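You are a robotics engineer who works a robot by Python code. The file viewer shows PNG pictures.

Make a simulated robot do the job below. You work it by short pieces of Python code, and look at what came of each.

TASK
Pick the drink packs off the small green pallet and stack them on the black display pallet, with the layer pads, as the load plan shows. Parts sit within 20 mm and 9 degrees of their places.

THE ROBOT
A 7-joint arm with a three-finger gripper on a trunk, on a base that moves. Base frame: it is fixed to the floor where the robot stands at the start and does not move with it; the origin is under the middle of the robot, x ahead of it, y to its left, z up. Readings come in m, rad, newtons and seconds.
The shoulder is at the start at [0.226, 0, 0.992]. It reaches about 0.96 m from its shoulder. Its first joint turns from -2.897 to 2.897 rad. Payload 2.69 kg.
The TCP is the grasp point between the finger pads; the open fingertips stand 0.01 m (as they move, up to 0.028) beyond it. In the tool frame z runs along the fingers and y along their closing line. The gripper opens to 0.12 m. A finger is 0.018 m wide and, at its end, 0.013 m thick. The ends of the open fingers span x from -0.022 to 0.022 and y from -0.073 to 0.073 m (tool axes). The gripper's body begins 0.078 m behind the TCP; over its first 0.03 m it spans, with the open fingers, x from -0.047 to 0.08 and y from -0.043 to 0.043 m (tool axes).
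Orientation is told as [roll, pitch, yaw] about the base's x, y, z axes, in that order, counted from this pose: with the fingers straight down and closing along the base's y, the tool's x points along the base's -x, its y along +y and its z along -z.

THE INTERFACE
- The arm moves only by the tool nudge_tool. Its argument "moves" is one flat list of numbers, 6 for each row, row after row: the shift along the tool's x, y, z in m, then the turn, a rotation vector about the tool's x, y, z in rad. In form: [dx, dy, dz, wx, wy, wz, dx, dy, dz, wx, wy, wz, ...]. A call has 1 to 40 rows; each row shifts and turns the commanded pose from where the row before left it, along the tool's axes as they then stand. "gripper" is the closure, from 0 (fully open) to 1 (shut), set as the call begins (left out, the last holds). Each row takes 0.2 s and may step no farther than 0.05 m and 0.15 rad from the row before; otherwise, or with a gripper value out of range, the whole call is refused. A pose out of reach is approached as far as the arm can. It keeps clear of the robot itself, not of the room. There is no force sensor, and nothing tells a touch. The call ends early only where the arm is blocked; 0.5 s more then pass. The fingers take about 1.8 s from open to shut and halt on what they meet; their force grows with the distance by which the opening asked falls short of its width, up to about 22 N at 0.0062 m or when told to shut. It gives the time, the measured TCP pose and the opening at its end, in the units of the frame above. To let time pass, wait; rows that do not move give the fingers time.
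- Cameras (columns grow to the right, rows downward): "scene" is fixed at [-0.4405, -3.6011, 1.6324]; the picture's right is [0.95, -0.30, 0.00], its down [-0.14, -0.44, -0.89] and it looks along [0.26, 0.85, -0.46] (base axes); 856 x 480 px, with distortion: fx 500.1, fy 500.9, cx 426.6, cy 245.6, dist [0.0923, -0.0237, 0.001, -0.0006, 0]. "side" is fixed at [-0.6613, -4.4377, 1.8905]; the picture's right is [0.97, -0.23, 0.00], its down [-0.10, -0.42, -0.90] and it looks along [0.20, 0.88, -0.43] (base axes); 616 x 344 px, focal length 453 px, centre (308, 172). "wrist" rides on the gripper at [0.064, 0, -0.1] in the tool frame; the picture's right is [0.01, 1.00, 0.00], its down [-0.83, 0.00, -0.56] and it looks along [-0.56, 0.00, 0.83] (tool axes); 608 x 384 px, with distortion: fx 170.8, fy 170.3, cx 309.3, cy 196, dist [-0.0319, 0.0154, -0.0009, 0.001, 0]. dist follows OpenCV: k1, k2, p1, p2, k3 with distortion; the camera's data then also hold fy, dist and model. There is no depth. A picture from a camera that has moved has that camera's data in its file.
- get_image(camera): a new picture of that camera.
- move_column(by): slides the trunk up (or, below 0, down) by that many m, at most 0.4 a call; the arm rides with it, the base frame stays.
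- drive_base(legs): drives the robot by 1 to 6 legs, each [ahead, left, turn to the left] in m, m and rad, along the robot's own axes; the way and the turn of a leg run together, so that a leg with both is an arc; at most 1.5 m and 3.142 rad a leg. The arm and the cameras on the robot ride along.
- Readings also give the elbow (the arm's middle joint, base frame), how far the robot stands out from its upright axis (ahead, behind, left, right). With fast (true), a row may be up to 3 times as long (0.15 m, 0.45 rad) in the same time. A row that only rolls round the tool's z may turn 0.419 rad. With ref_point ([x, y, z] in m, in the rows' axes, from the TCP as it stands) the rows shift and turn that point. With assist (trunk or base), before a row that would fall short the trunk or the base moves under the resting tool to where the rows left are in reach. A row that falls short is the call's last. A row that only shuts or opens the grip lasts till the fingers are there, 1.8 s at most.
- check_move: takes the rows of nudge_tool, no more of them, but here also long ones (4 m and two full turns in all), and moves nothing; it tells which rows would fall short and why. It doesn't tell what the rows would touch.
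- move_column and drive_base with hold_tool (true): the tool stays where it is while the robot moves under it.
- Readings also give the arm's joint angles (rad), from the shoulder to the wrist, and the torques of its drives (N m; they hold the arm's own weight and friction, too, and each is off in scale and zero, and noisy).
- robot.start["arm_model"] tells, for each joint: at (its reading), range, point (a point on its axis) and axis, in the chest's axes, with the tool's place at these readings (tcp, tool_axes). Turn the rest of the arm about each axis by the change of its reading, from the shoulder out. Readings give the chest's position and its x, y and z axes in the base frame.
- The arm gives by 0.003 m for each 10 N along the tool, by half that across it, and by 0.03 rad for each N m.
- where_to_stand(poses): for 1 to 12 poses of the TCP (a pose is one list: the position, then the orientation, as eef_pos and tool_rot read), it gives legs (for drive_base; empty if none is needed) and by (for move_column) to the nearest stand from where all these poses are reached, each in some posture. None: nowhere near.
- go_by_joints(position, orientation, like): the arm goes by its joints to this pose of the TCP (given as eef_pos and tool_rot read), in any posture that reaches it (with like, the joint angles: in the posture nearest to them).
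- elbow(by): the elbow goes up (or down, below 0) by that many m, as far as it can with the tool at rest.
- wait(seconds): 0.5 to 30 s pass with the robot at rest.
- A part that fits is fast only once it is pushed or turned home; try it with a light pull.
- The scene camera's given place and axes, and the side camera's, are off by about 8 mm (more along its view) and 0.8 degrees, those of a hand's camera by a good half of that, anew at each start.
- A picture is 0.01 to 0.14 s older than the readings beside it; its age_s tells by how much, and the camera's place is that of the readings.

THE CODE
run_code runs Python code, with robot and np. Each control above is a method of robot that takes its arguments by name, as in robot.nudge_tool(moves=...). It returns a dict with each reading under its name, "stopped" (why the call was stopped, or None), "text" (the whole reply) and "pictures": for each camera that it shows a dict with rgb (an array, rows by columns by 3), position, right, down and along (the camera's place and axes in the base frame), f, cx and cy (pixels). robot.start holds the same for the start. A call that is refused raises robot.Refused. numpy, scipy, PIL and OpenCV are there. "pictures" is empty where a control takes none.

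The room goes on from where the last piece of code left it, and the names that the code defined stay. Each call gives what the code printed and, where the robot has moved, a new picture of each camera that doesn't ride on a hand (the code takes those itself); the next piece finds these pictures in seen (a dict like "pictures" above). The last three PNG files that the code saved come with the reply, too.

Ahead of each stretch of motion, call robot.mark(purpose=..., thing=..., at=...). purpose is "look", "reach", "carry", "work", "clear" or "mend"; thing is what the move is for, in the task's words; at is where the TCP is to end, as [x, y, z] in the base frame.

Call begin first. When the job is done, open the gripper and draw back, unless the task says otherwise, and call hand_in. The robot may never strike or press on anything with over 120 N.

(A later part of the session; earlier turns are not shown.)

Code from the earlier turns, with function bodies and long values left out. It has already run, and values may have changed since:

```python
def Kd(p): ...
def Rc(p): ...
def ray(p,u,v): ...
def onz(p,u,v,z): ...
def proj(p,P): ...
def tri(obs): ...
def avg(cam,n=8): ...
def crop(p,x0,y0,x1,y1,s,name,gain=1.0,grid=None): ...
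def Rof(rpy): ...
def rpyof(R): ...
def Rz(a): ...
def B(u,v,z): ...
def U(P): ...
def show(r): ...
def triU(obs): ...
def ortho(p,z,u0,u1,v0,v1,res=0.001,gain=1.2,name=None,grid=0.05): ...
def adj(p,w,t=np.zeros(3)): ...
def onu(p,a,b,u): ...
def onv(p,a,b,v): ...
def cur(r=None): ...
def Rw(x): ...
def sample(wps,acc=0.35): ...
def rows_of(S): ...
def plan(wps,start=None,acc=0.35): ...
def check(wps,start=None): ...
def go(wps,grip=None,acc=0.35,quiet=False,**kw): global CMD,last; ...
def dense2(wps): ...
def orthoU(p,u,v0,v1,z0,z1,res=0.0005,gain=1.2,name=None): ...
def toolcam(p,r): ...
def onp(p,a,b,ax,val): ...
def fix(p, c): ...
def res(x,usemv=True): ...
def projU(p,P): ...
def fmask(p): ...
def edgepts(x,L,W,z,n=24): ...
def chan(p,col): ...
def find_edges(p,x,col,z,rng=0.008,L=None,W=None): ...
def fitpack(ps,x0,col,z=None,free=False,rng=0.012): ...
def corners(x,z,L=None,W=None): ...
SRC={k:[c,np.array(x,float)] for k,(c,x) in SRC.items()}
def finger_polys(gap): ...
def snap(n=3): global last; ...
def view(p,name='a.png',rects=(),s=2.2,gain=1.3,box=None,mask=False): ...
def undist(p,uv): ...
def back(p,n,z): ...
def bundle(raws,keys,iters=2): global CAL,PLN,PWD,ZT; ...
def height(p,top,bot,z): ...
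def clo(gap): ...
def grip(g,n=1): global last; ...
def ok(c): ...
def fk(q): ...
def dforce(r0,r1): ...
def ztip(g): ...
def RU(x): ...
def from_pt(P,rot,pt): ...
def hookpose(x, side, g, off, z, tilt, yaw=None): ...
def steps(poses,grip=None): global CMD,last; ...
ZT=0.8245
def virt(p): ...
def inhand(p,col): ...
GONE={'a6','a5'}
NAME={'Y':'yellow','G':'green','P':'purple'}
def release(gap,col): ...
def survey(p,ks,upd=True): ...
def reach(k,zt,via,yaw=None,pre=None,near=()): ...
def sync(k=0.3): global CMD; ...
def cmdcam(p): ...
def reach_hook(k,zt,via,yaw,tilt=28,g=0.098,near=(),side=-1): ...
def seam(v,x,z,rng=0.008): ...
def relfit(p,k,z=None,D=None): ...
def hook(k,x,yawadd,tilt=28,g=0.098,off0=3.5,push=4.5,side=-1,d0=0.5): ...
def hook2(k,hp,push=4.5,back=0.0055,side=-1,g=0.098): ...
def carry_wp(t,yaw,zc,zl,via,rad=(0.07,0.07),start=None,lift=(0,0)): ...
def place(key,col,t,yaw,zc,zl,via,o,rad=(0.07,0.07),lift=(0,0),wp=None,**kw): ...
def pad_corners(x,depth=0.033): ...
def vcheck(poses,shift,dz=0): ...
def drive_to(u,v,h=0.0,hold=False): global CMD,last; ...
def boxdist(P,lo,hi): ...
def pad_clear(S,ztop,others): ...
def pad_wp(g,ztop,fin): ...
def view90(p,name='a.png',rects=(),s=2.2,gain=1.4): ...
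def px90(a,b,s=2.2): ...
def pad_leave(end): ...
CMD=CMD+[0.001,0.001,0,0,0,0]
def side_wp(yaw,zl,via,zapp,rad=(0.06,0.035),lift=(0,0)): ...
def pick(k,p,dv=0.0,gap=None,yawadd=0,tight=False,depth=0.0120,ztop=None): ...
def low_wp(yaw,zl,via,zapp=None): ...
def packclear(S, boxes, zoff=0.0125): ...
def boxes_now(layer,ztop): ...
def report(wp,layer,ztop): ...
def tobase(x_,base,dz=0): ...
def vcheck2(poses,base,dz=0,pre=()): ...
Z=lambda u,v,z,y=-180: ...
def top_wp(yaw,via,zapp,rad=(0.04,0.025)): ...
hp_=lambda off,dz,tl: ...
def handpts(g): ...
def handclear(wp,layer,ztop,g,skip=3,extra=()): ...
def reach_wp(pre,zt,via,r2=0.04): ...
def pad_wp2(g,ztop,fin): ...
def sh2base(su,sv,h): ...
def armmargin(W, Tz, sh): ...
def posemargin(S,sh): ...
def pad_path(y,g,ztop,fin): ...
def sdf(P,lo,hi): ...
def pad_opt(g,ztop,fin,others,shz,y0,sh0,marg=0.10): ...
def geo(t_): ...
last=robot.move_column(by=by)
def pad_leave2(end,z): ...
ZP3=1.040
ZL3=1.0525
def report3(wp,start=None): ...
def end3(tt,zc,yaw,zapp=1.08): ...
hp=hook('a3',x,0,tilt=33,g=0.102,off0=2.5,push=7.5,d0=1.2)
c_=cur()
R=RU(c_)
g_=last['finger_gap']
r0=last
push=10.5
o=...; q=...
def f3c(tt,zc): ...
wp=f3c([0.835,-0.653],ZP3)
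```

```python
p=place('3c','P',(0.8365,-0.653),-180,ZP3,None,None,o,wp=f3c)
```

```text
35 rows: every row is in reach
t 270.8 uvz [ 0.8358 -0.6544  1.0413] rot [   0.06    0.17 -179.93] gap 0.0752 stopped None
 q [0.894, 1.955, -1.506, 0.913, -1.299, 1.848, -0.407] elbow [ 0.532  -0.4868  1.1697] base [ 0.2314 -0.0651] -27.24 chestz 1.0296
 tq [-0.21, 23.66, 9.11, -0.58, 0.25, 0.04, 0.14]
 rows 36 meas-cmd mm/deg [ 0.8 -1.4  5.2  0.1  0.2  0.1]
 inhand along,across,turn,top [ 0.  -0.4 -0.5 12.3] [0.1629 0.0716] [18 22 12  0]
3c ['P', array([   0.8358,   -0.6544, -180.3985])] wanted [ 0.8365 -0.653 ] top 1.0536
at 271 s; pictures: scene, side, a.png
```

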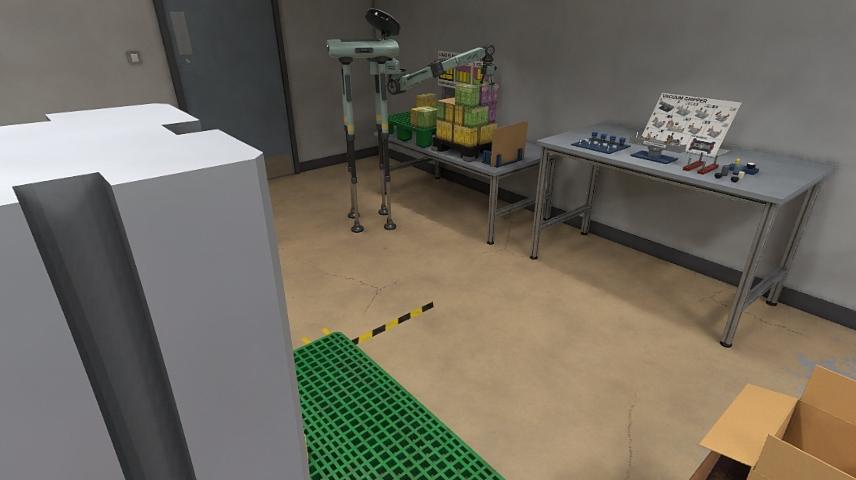

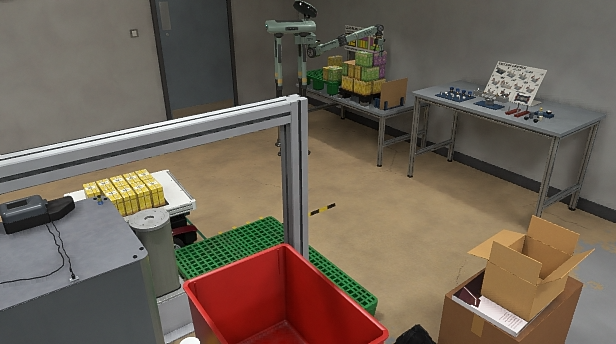

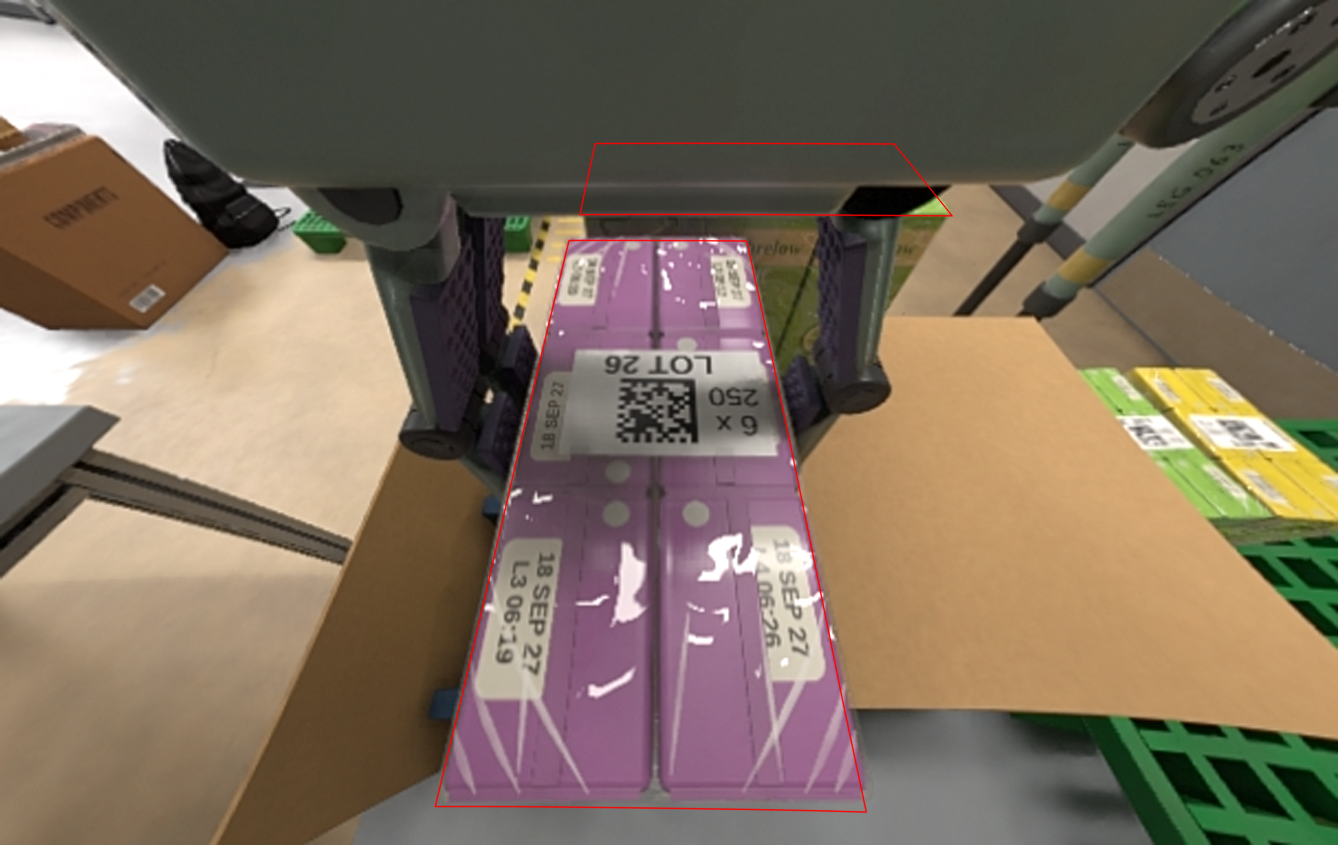

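```python
SRC['a2'][1]=np.array([0.7155,-0.0962,-1.5]); SRC['a1'][1]=np.array([0.7150,-0.1835,3.15])
k='a2'; col,x=SRC[k]; g=0.102; tilt=32
pre=hookpose(x,-1,g,0.003,ZT+g*np.sin(np.radians(tilt))+0.018,tilt,yaw=x[2]); print(pre)
zt=1.108
via=[[0.82,-0.50,1.108,0,0,-150],[0.77,-0.26,1.06,-8,0,-60]]
w1=[([CMD[0],CMD[1],zt,0,0,CMD[5]],(zt-CMD[2]-0.05,0.06),0.9)]+[(w,0.25,1) for w in via]+[(pre+[0,0,0.035,0,0,0],(0.1,0.035),1),(pre,0,0.7)]
c=check(w1); handclear(w1,'3',ZL3+0.004,0.102,skip=2); print(plan(w1).round(3))
```

```text
[  0.7158  -0.085    0.884  -32.       0.      -1.5   ]
27 rows: every row is in reach
 hand clearance {'a2': 16, '3c': 8}
[[   0.835   -0.653    1.036    0.       0.    -180.   ]
 [   0.835   -0.653    1.044    0.       0.    -180.   ]
 [   0.835   -0.653    1.069    0.       0.    -180.   ]
 [   0.834   -0.638    1.102    0.       0.    -177.148]
 [   0.83    -0.598    1.108    0.       0.    -169.224]
 [   0.825   -0.56     1.107   -0.122    0.    -161.099]
 [   0.821   -0.528    1.105   -0.452    0.    -152.978]
 [   0.817   -0.499    1.103   -0.904    0.    -144.863]
 [   0.812   -0.472    1.099   -1.439    0.    -136.752]
 [   0.808   -0.447    1.096   -2.032    0.    -128.646]
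 [   0.804   -0.423    1.092   -2.673    0.    -120.544]
 [   0.799   -0.4      1.088   -3.35     0.    -112.444]
 [   0.795   -0.378    1.084   -4.06     0.    -104.347]
 [   0.79    -0.357    1.079   -4.87     0.     -96.26 ]
 [   0.785   -0.335    1.073   -5.847    0.     -88.191]
 [   0.78    -0.313    1.066   -7.007    0.     -80.146]
 [   0.775   -0.291    1.058   -8.368    0.     -72.133]
 [   0.77    -0.269    1.049   -9.954    0.     -64.162]
 [   0.764   -0.247    1.038  -11.788    0.     -56.244]
 [   0.758   -0.224    1.025  -13.899    0.     -48.396]
 [   0.752   -0.202    1.011  -16.324    0.     -40.639]
 [   0.745   -0.179    0.995  -19.1      0.     -33.   ]
 [   0.738   -0.157    0.977  -22.163    0.     -25.478]
 [   0.731   -0.135    0.958  -25.15     0.     -18.197]
 [   0.725   -0.114    0.938  -27.976    0.     -11.308]
 [   0.719   -0.096    0.914  -30.521    0.      -5.106]
 [   0.716   -0.086    0.892  -31.867    0.      -1.825]
 [   0.716   -0.085    0.884  -32.       0.      -1.5  ]]
at 271 s; pictures: scene, side
```

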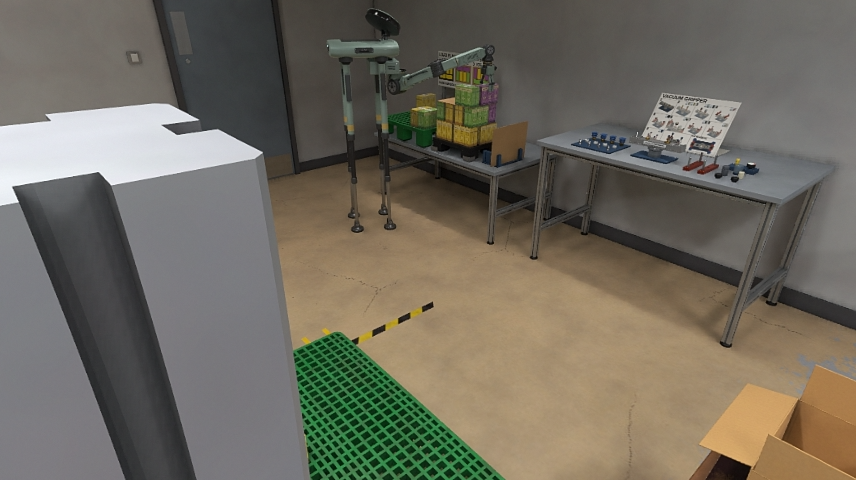

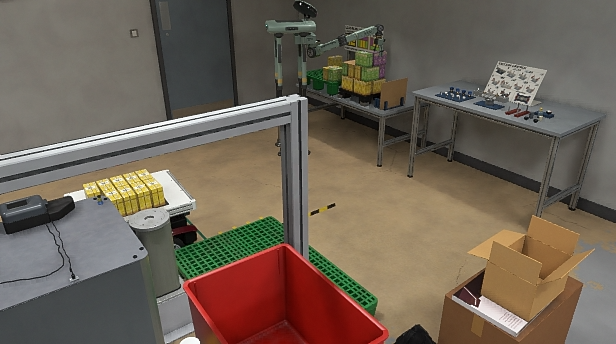

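```python
zt=1.112
w1=[([CMD[0],CMD[1],zt,0,0,CMD[5]],(0.02,0.05),0.9)]+[(w,0.25,1) for w in via]+[(pre+[0,0,0.035,0,0,0],(0.1,0.035),1),(pre,0,0.7)]
c=check(w1); handclear(w1,'3',ZL3+0.004,0.102,skip=2)
if ok(c):
    release(0.102,'P')
    robot.mark(purpose='reach',thing=NAME[col]+' drink pack',at=B(x[0],x[1],0.812).tolist())
    go(w1); p=snap()
    for j in ['a2','a1']: print(j,relfit(p,j))
    view(p,rects=[corners(SRC[j][1],ZT) for j in ['a2','a1']])
```

```text
27 rows: every row is in reach
 hand clearance {'a2': 16, '3c': 10}
 grip t 271.6 gap 0.1015 meas-cmd [-1.   0.4  0.   0.1  0.2  0.1] None
t 277.4 uvz [ 0.7154 -0.0863  0.8839] rot [-32.03   0.11  -1.51] gap 0.1015 stopped None
 q [0.075, 1.939, -1.571, 2.297, -1.194, 1.881, -1.4] elbow [ 0.7339 -0.3148  1.1591] base [ 0.2314 -0.0651] -27.24 chestz 1.03
 tq [0.79, 12.22, 8.26, -1.01, 0.08, 0.45, 0.05]
 rows 27 meas-cmd mm/deg [-0.4 -1.2 -0.1 -0.   0.1 -0. ]
a2 [ 0.7148 -0.0986 -2.9231  0.8258]
a1 [ 0.7133 -0.1846  2.9519  0.8246]
at 277 s; pictures: scene, side, a.png
```

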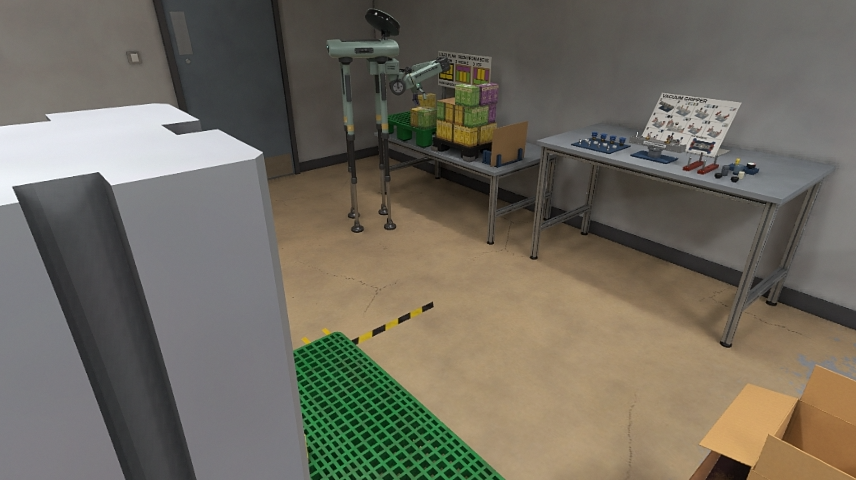

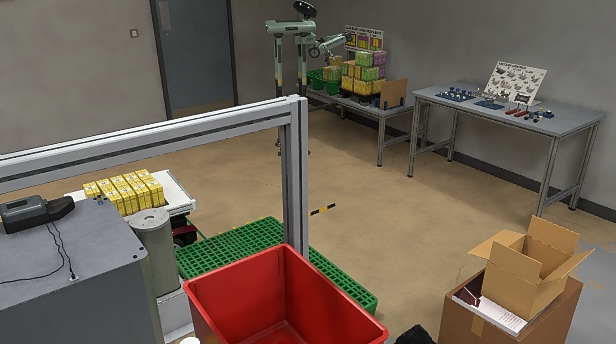

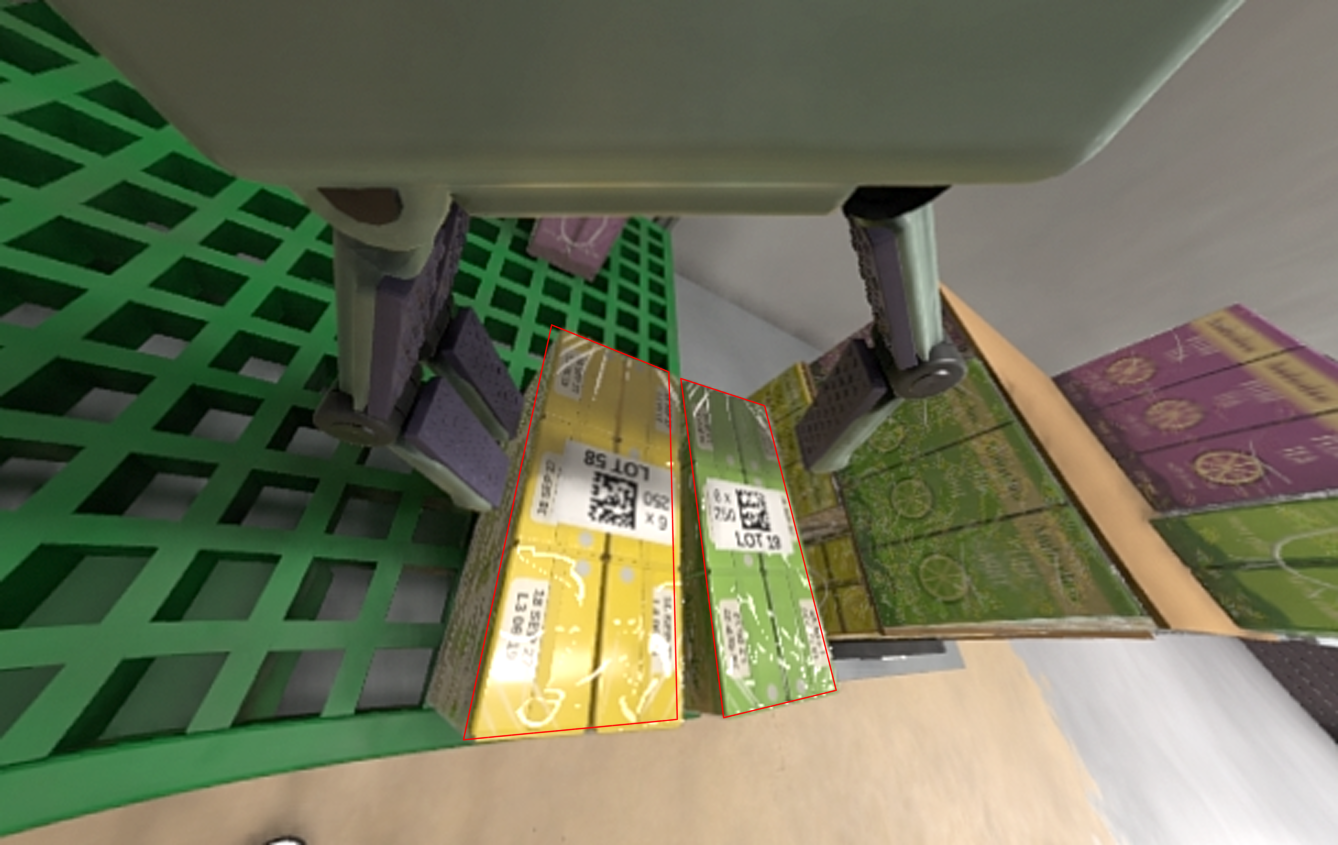

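```python
x=relfit(p,'a2'); x2=relfit(p,'a2',0.8263); print(x,x2); x=0.5*(x+x2); x[3]=0.8264
hp=hook('a2',x,0,tilt=32,g=0.102,off0=2.5,push=8.0,d0=1.2)
if hp is not None:
    r0=last; push=10.5
    steps([hp(-push,-12.5,20),hp(-push,-17,13.5),hp(-push,-23,7),hp(-push,-29,2),hp(-push,-31.5,0)]); print(' force',dforce(r0,last))
    if not last['stopped'] and cur()[2]-CMD[2]<0.004:
        a=CMD.copy(); y=np.radians(a[5]); a[:2]+=-0.0065*np.array([-np.sin(y),np.cos(y)])
        steps([a,a,a],grip=0.5); q=snap(); o=inhand(q,'Y'); GONE.add('a2')
        view(q,rects=[corners(cur()[[0,1,5]],ZT),corners(SRC['a1'][1],ZT)])
    else: view(snap(),s=3.5,box=(140,60,460,384))
```

```text
[ 0.7148 -0.0986 -2.9231  0.8258] [ 0.7146 -0.0983 -2.8939  0.8263]
t 280.0 uvz [ 0.7161 -0.0774  0.8145] rot [-24.58  -0.17  -2.83] gap 0.1032 stopped None
 q [0.098, 1.824, -1.689, 2.34, -1.379, 1.731, -1.358] elbow [ 0.7444 -0.3287  1.1158] base [ 0.2314 -0.0651] -27.24 chestz 1.03
 tq [-0.14, 10.97, 9.05, -0.61, -0.1, -0.64, 0.08]
 meas-cmd mm/deg [ 0.2 -2.3  2.4 -0.6 -0.2  0.1]
 force [ 2.9231 -2.9708  1.5903]
t 281.3 uvz [ 0.7169 -0.0764  0.8135] rot [-0.11  0.   -2.72] gap 0.1018 stopped None
 q [0.456, 1.684, -1.545, 2.478, -1.478, 1.499, -1.546] elbow [ 0.6738 -0.4366  1.0713] base [ 0.2314 -0.065 ] -27.24 chestz 1.0299
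 tq [0.36, 11.44, 8.56, 0.05, -0.09, -0.12, 0.04]
 meas-cmd mm/deg [ 1.1 -0.9  0.8 -0.1  0.   0.2]
 force [ 0.0845  2.9041 -0.6114]
t 282.1 uvz [ 0.716  -0.0844  0.8133] rot [-0.4   0.17 -2.72] gap 0.0748 stopped None
 q [0.48, 1.686, -1.545, 2.487, -1.478, 1.503, -1.562] elbow [ 0.6653 -0.4401  1.0746] base [ 0.2313 -0.0652] -27.24 chestz 1.0301
 tq [0.07, 10.13, 8.86, -0.37, -0.32, -0.91, 0.02]
 meas-cmd mm/deg [ 0.4 -2.4  0.6 -0.4  0.2  0.2]
 inhand along,across,turn,top [ 0.2 -0.2  0.  11.9] [0.1635 0.0725] [18 22 12 12]
at 282 s; pictures: scene, side, a.png
```

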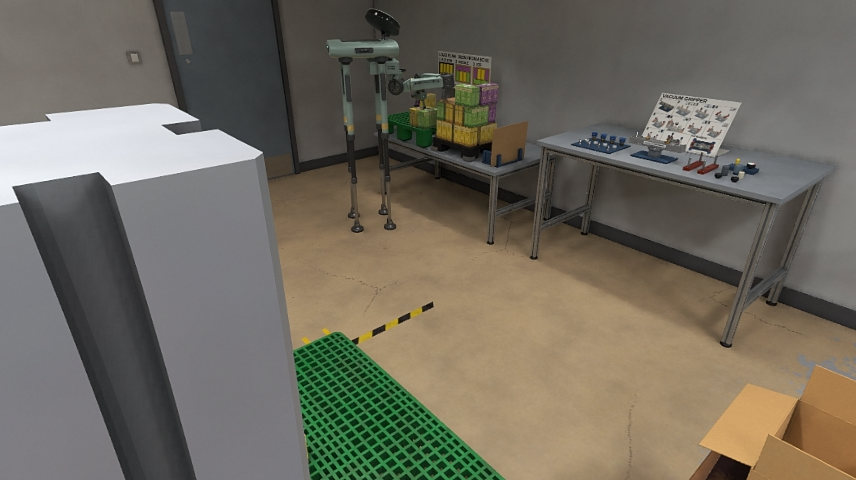

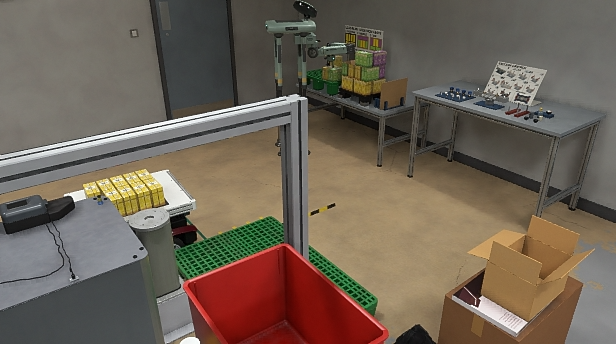

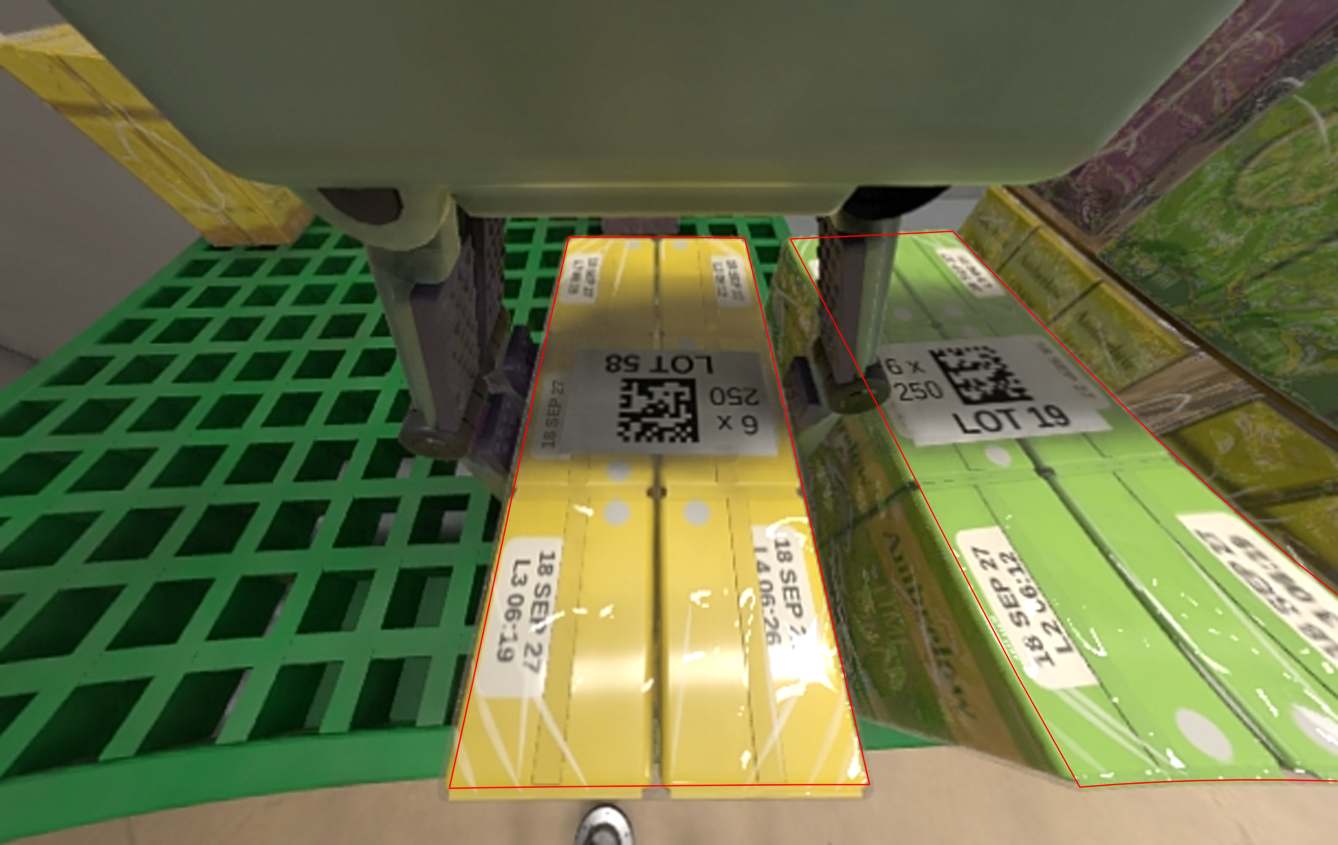

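```python
o[0]=0.0; o[3]=12.2
def f3d(tt,zc):
    return [([CMD[0],CMD[1]+0.002,0.995,0,0,CMD[5]],(0.045,0.07),0.9),([0.81,-0.13,1.065,0,0,-60],0.2,1),([0.86,-0.25,1.08,0,0,-130],0.2,1),([0.862,-0.40,1.08,0,0,-180],0.2,1),([0.852,-0.50,1.08,0,0,-180],0.05,1)]+end3(tt,zc,-180,1.078)
wp=f3d([0.8365,-0.558],ZP3); c=check(wp); r_=report3(wp); print(handclear(wp,'3',ZL3+0.004,0.076))
if ok(c) and r_['stack']>20 and r_.get('a1',99)>10 and r_.get('3a',99)>10:
    p=place('3d','Y',(0.8365,-0.558),-180,ZP3,None,None,o,wp=f3d)
```

```text
33 rows: every row is in reach
{'a1': 17, '3a': 16, '3c': 20, 'stack': 32}
 hand clearance {'a1': 36, '3c': 2}
{'a1': 36, '3c': 2}
33 rows: every row is in reach
t 289.0 uvz [ 0.8358 -0.5592  1.0414] rot [   0.17    0.   -179.88] gap 0.0748 stopped None
 q [1.005, 1.963, -1.396, 1.307, -1.225, 1.827, -0.094] elbow [ 0.4961 -0.494   1.1741] base [ 0.2314 -0.0651] -27.24 chestz 1.0299
 tq [-0.72, 19.8, 10.78, -0.85, 0.33, 0.01, 0.12]
 rows 34 meas-cmd mm/deg [-0.7 -1.2  4.7  0.2  0.   0.1]
 inhand along,across,turn,top [ 0.4 -0.1  0.  11.7] [0.164  0.0726] [17 23 12 12]
3d ['Y', array([   0.8354,   -0.5592, -179.8423])] wanted [ 0.8365 -0.558 ] top 1.0531
at 289 s; pictures: scene, side, a.png
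```

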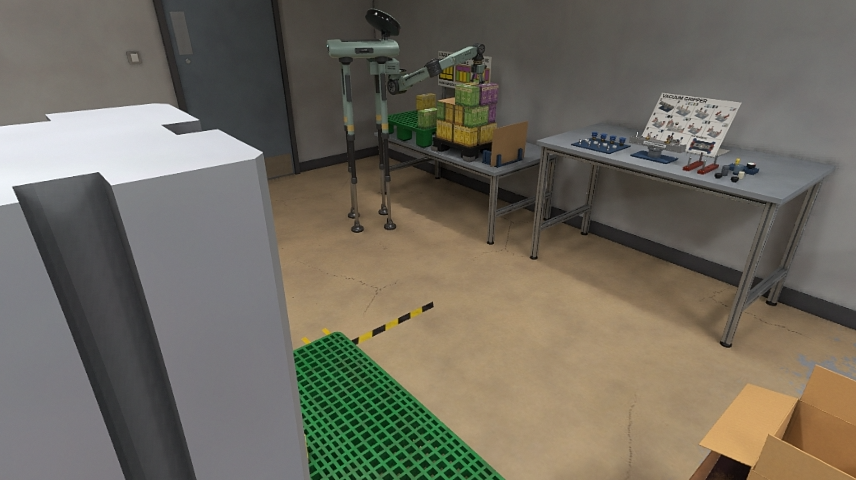

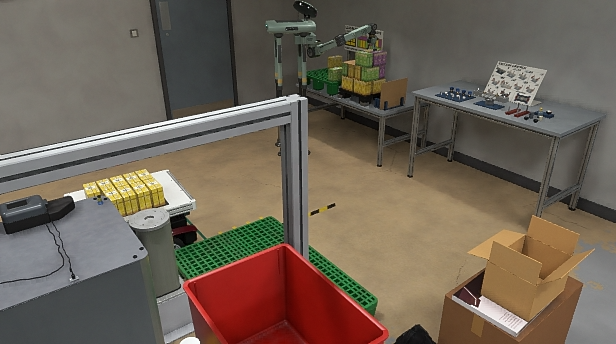

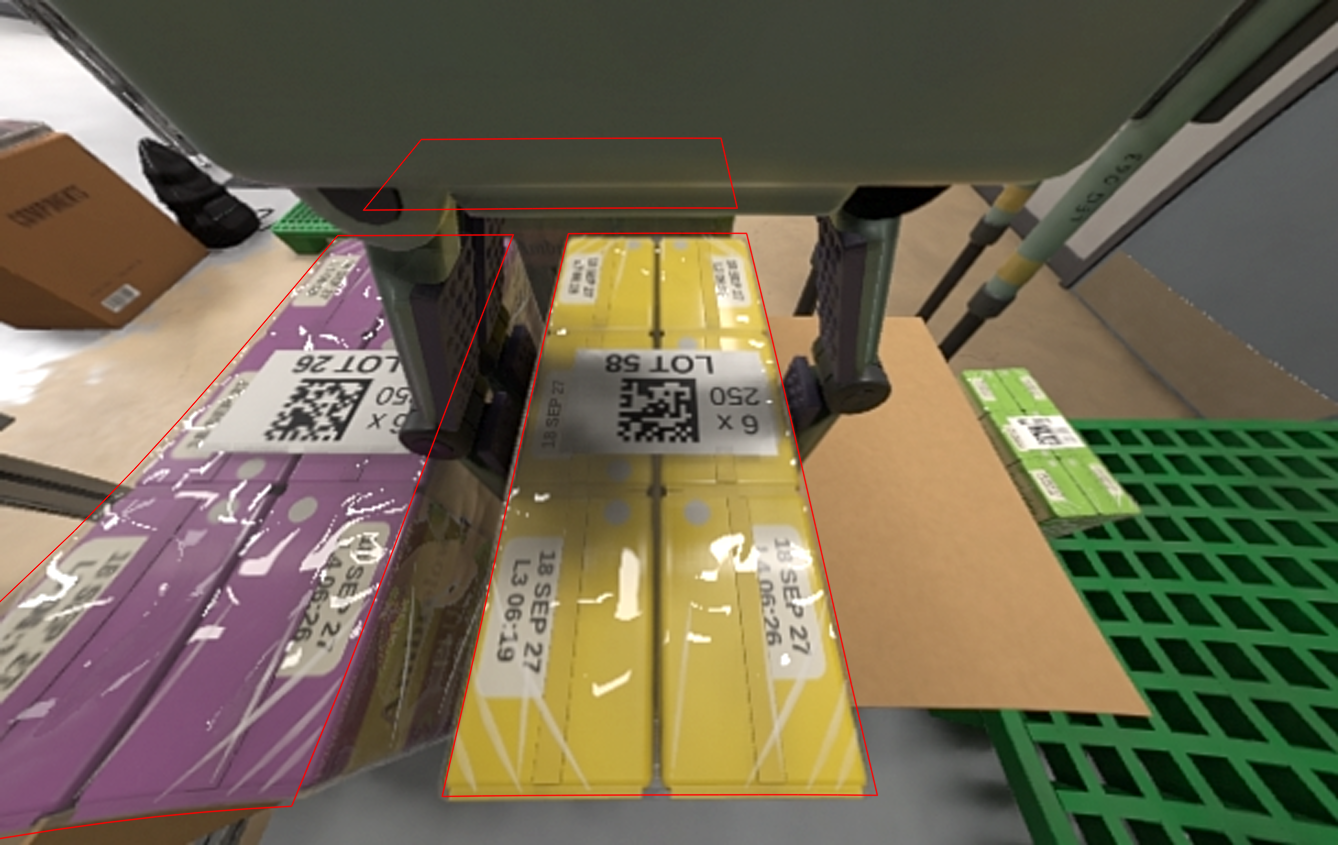

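```python
SRC['a1'][1]=np.array([0.7145,-0.1845,3.1])
k='a1'; col,x=SRC[k]; yaw=x[2]-180
pre=np.array([x[0],x[1],0.882,0,0,yaw]); zt=1.112
via=[[0.79,-0.36,1.10,0,0,-179]]
w1=[([CMD[0],CMD[1],zt,0,0,CMD[5]],(0.018,0.05),0.9)]+[(w,0.25,1) for w in via]+[(pre+[0,0,0.10,0,0,0],(0.12,0.08),1),(pre,0,0.7)]
c=check(w1); h=handclear(w1,'3',ZL3+0.004,0.081,skip=3); print(plan(w1).round(3))
c2=check(w1+[([x[0],x[1],0.813,0,0,yaw],0,0.4)])
```

```text
16 rows: every row is in reach
 hand clearance {'a1': 32, '3c': 24, '3d': 22}
[[   0.836   -0.558    1.037    0.       0.    -180.   ]
 [   0.836   -0.558    1.044    0.       0.    -180.   ]
 [   0.836   -0.558    1.067    0.       0.    -180.   ]
 [   0.835   -0.554    1.103    0.       0.    -179.977]
 [   0.826   -0.512    1.109    0.       0.    -179.766]
 [   0.815   -0.467    1.105    0.       0.    -179.53 ]
 [   0.803   -0.424    1.099    0.       0.    -179.266]
 [   0.791   -0.381    1.089    0.       0.    -178.969]
 [   0.778   -0.34     1.076    0.       0.    -178.635]
 [   0.764   -0.3      1.058    0.       0.    -178.261]
 [   0.749   -0.264    1.035    0.       0.    -177.848]
 [   0.735   -0.232    1.008    0.       0.    -177.47 ]
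 [   0.724   -0.207    0.978    0.       0.    -177.175]
 [   0.718   -0.191    0.945    0.       0.    -176.983]
 [   0.715   -0.185    0.912    0.       0.    -176.905]
 [   0.714   -0.184    0.89     0.       0.    -176.9  ]
 [   0.714   -0.184    0.882    0.       0.    -176.9  ]]
19 rows: every row is in reach
at 289 s; pictures: scene, side
```

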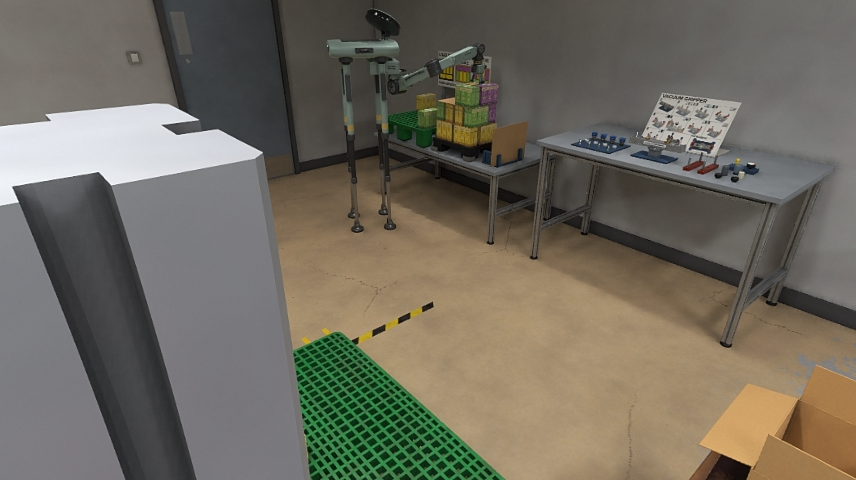

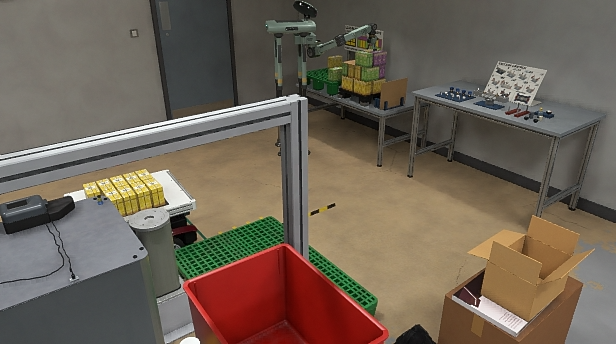

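```python
w1=[([CMD[0],CMD[1],zt,0,0,CMD[5]],(0.012,0.04),0.75)]+[(w,0.25,1) for w in via]+[(pre+[0,0,0.10,0,0,0],(0.12,0.08),1),(pre,0,0.7)]
print(plan(w1)[:7].round(4))
if ok(check(w1)):
    release(0.081,'Y')
    robot.mark(purpose='reach',thing=NAME[col]+' drink pack',at=B(x[0],x[1],0.812).tolist())
    go(w1); p=snap(); print(relfit(p,'a1'))
    view(p,rects=[corners(SRC['a1'][1],ZT)])
```

```text
[[   0.8365   -0.558     1.0367    0.        0.     -180.    ]
 [   0.8365   -0.558     1.0445    0.        0.     -180.    ]
 [   0.8365   -0.558     1.0679    0.        0.     -180.    ]
 [   0.8364   -0.5576    1.1022    0.        0.     -179.9981]
 [   0.8274   -0.5192    1.1096    0.        0.     -179.8042]
 [   0.8165   -0.4745    1.1058    0.        0.     -179.5652]
 [   0.8049   -0.4302    1.0994    0.        0.     -179.2998]]
16 rows: every row is in reach
 grip t 289.9 gap 0.0814 meas-cmd [-0.4  0.7  0.9  0.2  0.   0.1] None
t 293.5 uvz [ 0.7137 -0.187   0.8825] rot [   0.      0.06 -176.78] gap 0.0814 stopped None
 q [0.902, 1.885, -1.358, 2.491, -1.215, 1.447, 1.07] elbow [ 0.532  -0.4974  1.1511] base [ 0.2314 -0.0651] -27.24 chestz 1.0309
 tq [-0.04, 10.71, 7.93, -1.88, -0.07, -0.06, 0.1]
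 rows 16 meas-cmd mm/deg [-0.8 -2.5  0.5  0.   0.1  0.1]
[ 0.7129 -0.1806  3.0542  0.8245]
at 293 s; pictures: scene, side, a.png
```

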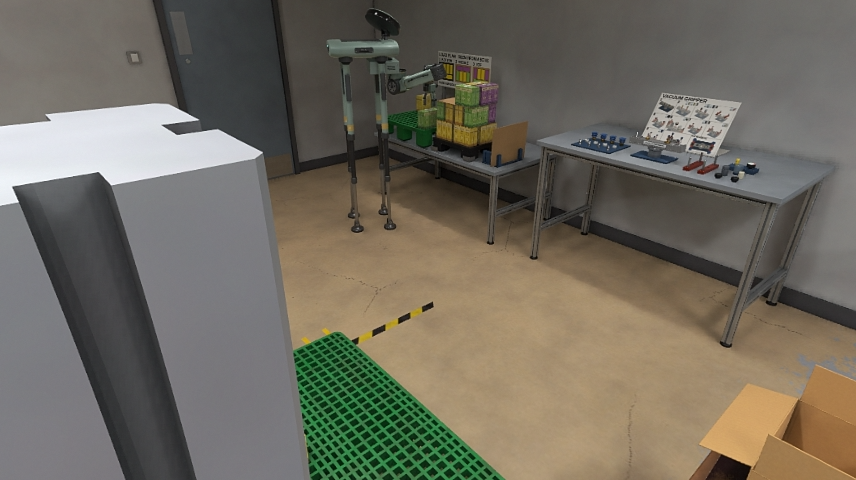

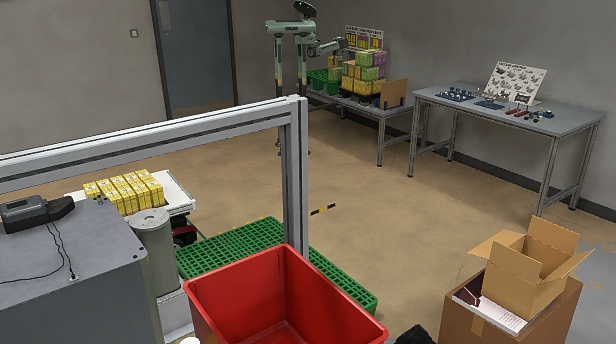

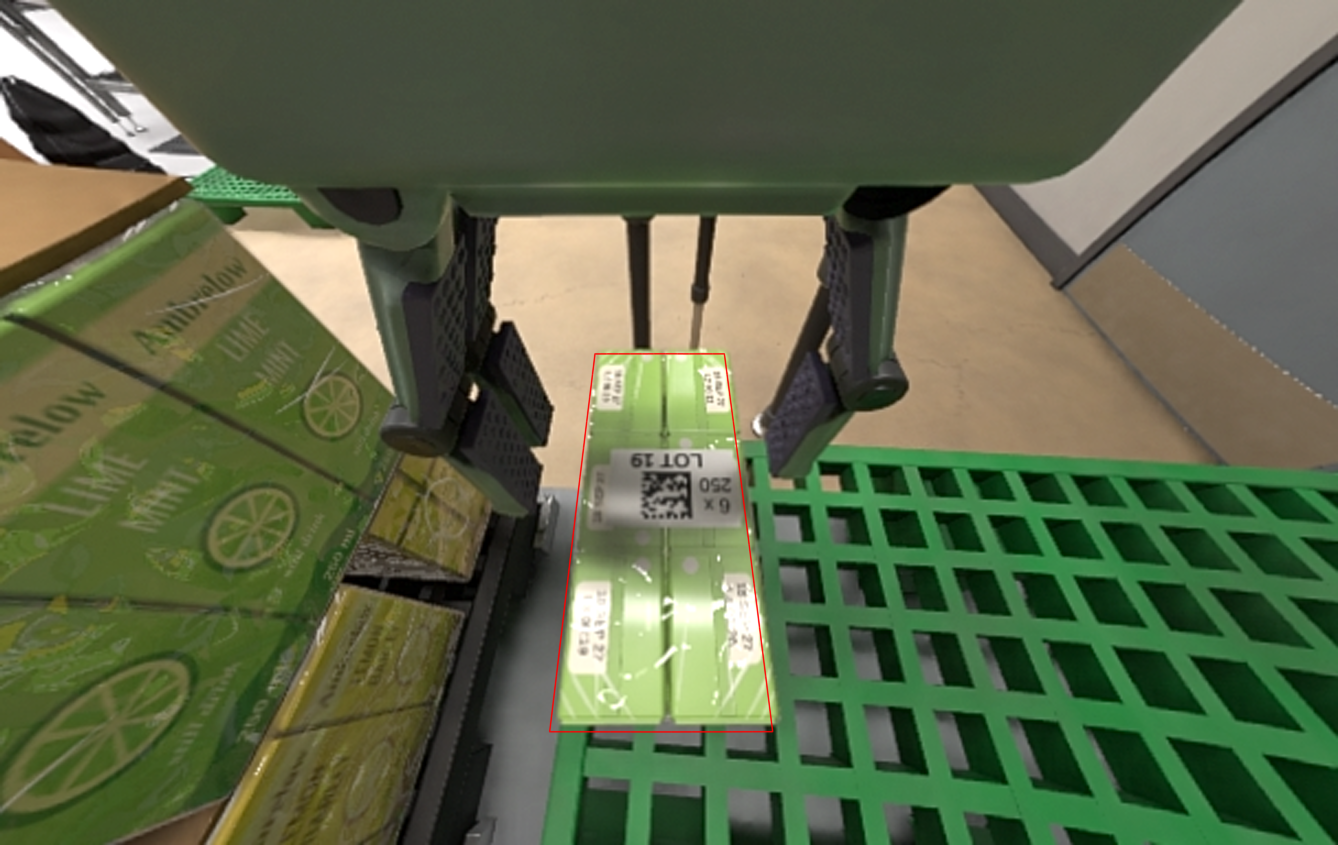

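```python
o=pick('a1',p,gap=0.092,yawadd=-180)
def f3b(tt,zc):
    return [([CMD[0],CMD[1],1.0,0,0,CMD[5]],(0.11,0.03),0.9),([0.712,-0.195,1.078,0,0,-150],(0.03,0.05),1),([0.703,-0.30,1.08,0,0,-105],0.08,1)]+end3(tt,zc,-90,1.078)
if o is not None:
    wp=f3b([0.699,-0.4155],ZP3); c=check(wp); r_=report3(wp); print(plan(wp,acc=0.25).round(3))
```

```text
rel [ 0.7129 -0.1806  3.0542  0.8245]
 rows 5 meas-cmd mm/deg [-0.2 -0.7 -1.5  0.   0.   0.2]
 grip t 295.9 gap 0.075 meas-cmd [-1.2 -1.4 -0.3  0.1  0.   0.2] None
 inhand along,across,turn,top [-0.7  0.1 -0.1 13. ] [0.1643 0.0725] [16 21 12  2]
20 rows: every row is in reach
{'3a': 24, '3d': 27, 'stack': 33}
[[   0.713   -0.181    0.813    0.       0.    -176.946]
 [   0.713   -0.181    0.818    0.       0.    -176.946]
 [   0.713   -0.181    0.836    0.       0.    -176.946]
 [   0.713   -0.181    0.865    0.       0.    -176.946]
 [   0.713   -0.181    0.906    0.       0.    -176.891]
 [   0.713   -0.181    0.949    0.       0.    -176.015]
 [   0.713   -0.183    0.994    0.       0.    -173.189]
 [   0.713   -0.186    1.032    0.       0.    -166.004]
 [   0.712   -0.191    1.054    0.       0.    -157.909]
 [   0.711   -0.202    1.068    0.       0.    -149.814]
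 [   0.71    -0.216    1.075    0.       0.    -141.719]
 [   0.709   -0.233    1.078    0.       0.    -133.624]
 [   0.707   -0.252    1.079    0.       0.    -125.55 ]
 [   0.706   -0.273    1.079    0.       0.    -117.711]
 [   0.704   -0.297    1.079    0.       0.    -110.192]
 [   0.702   -0.325    1.079    0.       0.    -103.045]
 [   0.701   -0.362    1.079    0.       0.     -96.891]
 [   0.7     -0.398    1.077    0.       0.     -92.28 ]
 [   0.699   -0.416    1.063    0.       0.     -90.   ]
 [   0.699   -0.416    1.049    0.       0.     -90.   ]
 [   0.699   -0.416    1.041    0.       0.     -90.   ]
 [   0.699   -0.416    1.036    0.       0.     -90.   ]]
at 296 s; pictures: scene, side, a.png
```

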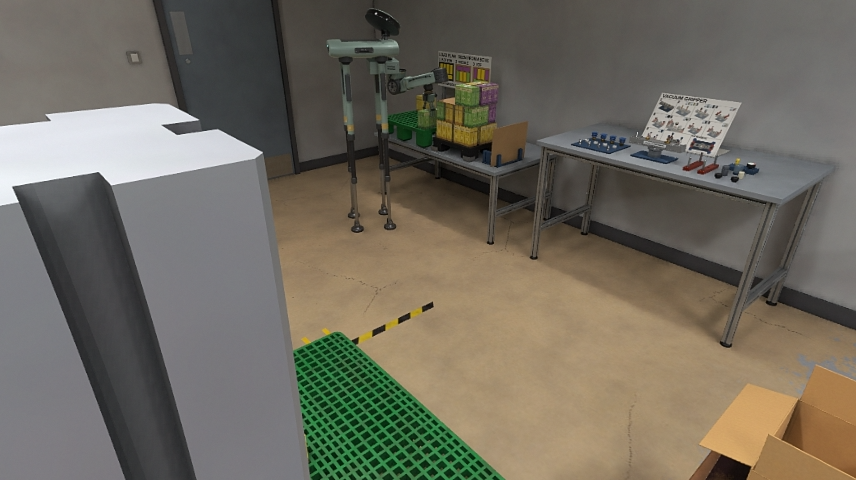

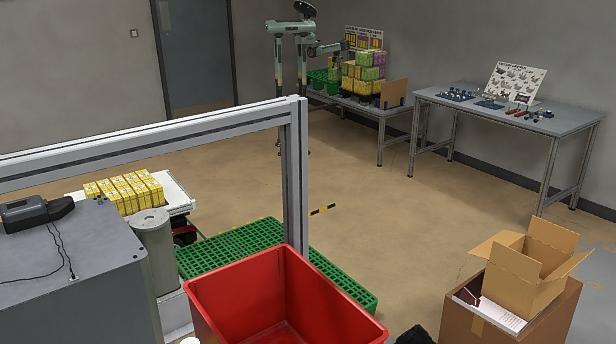

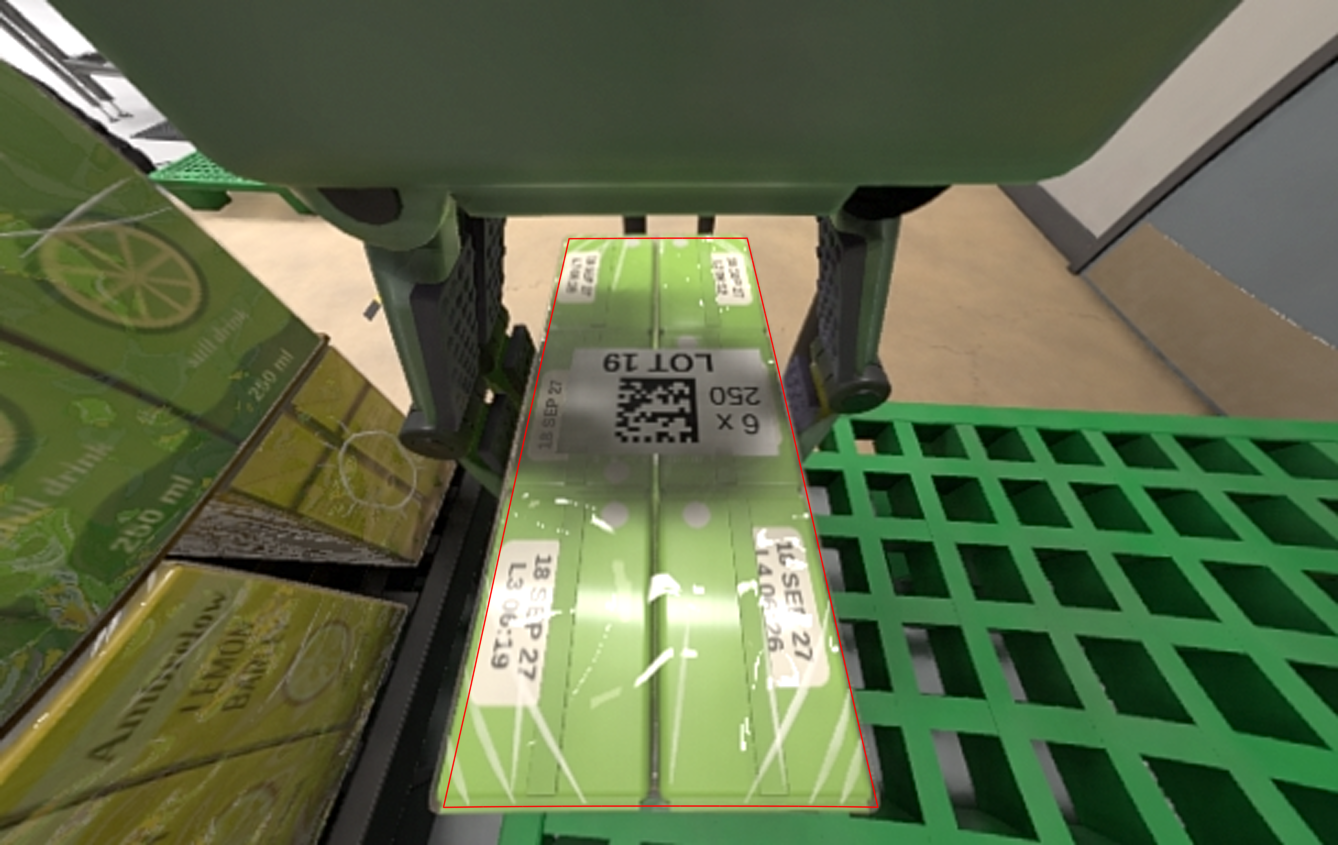

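```python
p=place('3b','G',(0.699,-0.4138),-90,ZP3,None,None,o,wp=f3b)
```

```text
20 rows: every row is in reach
t 300.5 uvz [ 0.7    -0.4151  1.0405] rot [ -0.11  -0.06 -89.81] gap 0.075 stopped None
 q [1.375, 1.892, -1.063, 2.032, -1.04, 1.847, -1.234] elbow [ 0.3672 -0.497   1.1613] base [ 0.2314 -0.0651] -27.24 chestz 1.0298
 tq [0.93, 13.92, 12.42, -3.95, -0.22, -0.17, -0.02]
 rows 21 meas-cmd mm/deg [ 1.  -0.7  4.4 -0.1 -0.1  0.2]
 inhand along,across,turn,top [-0.8  0.1  0.1 13.2] [0.1639 0.0725] [18 15 12 12]
3b ['G', array([  0.7   ,  -0.4143, -89.6683])] wanted [ 0.699  -0.4138] top 1.0537
at 301 s; pictures: scene, side, a.png
```

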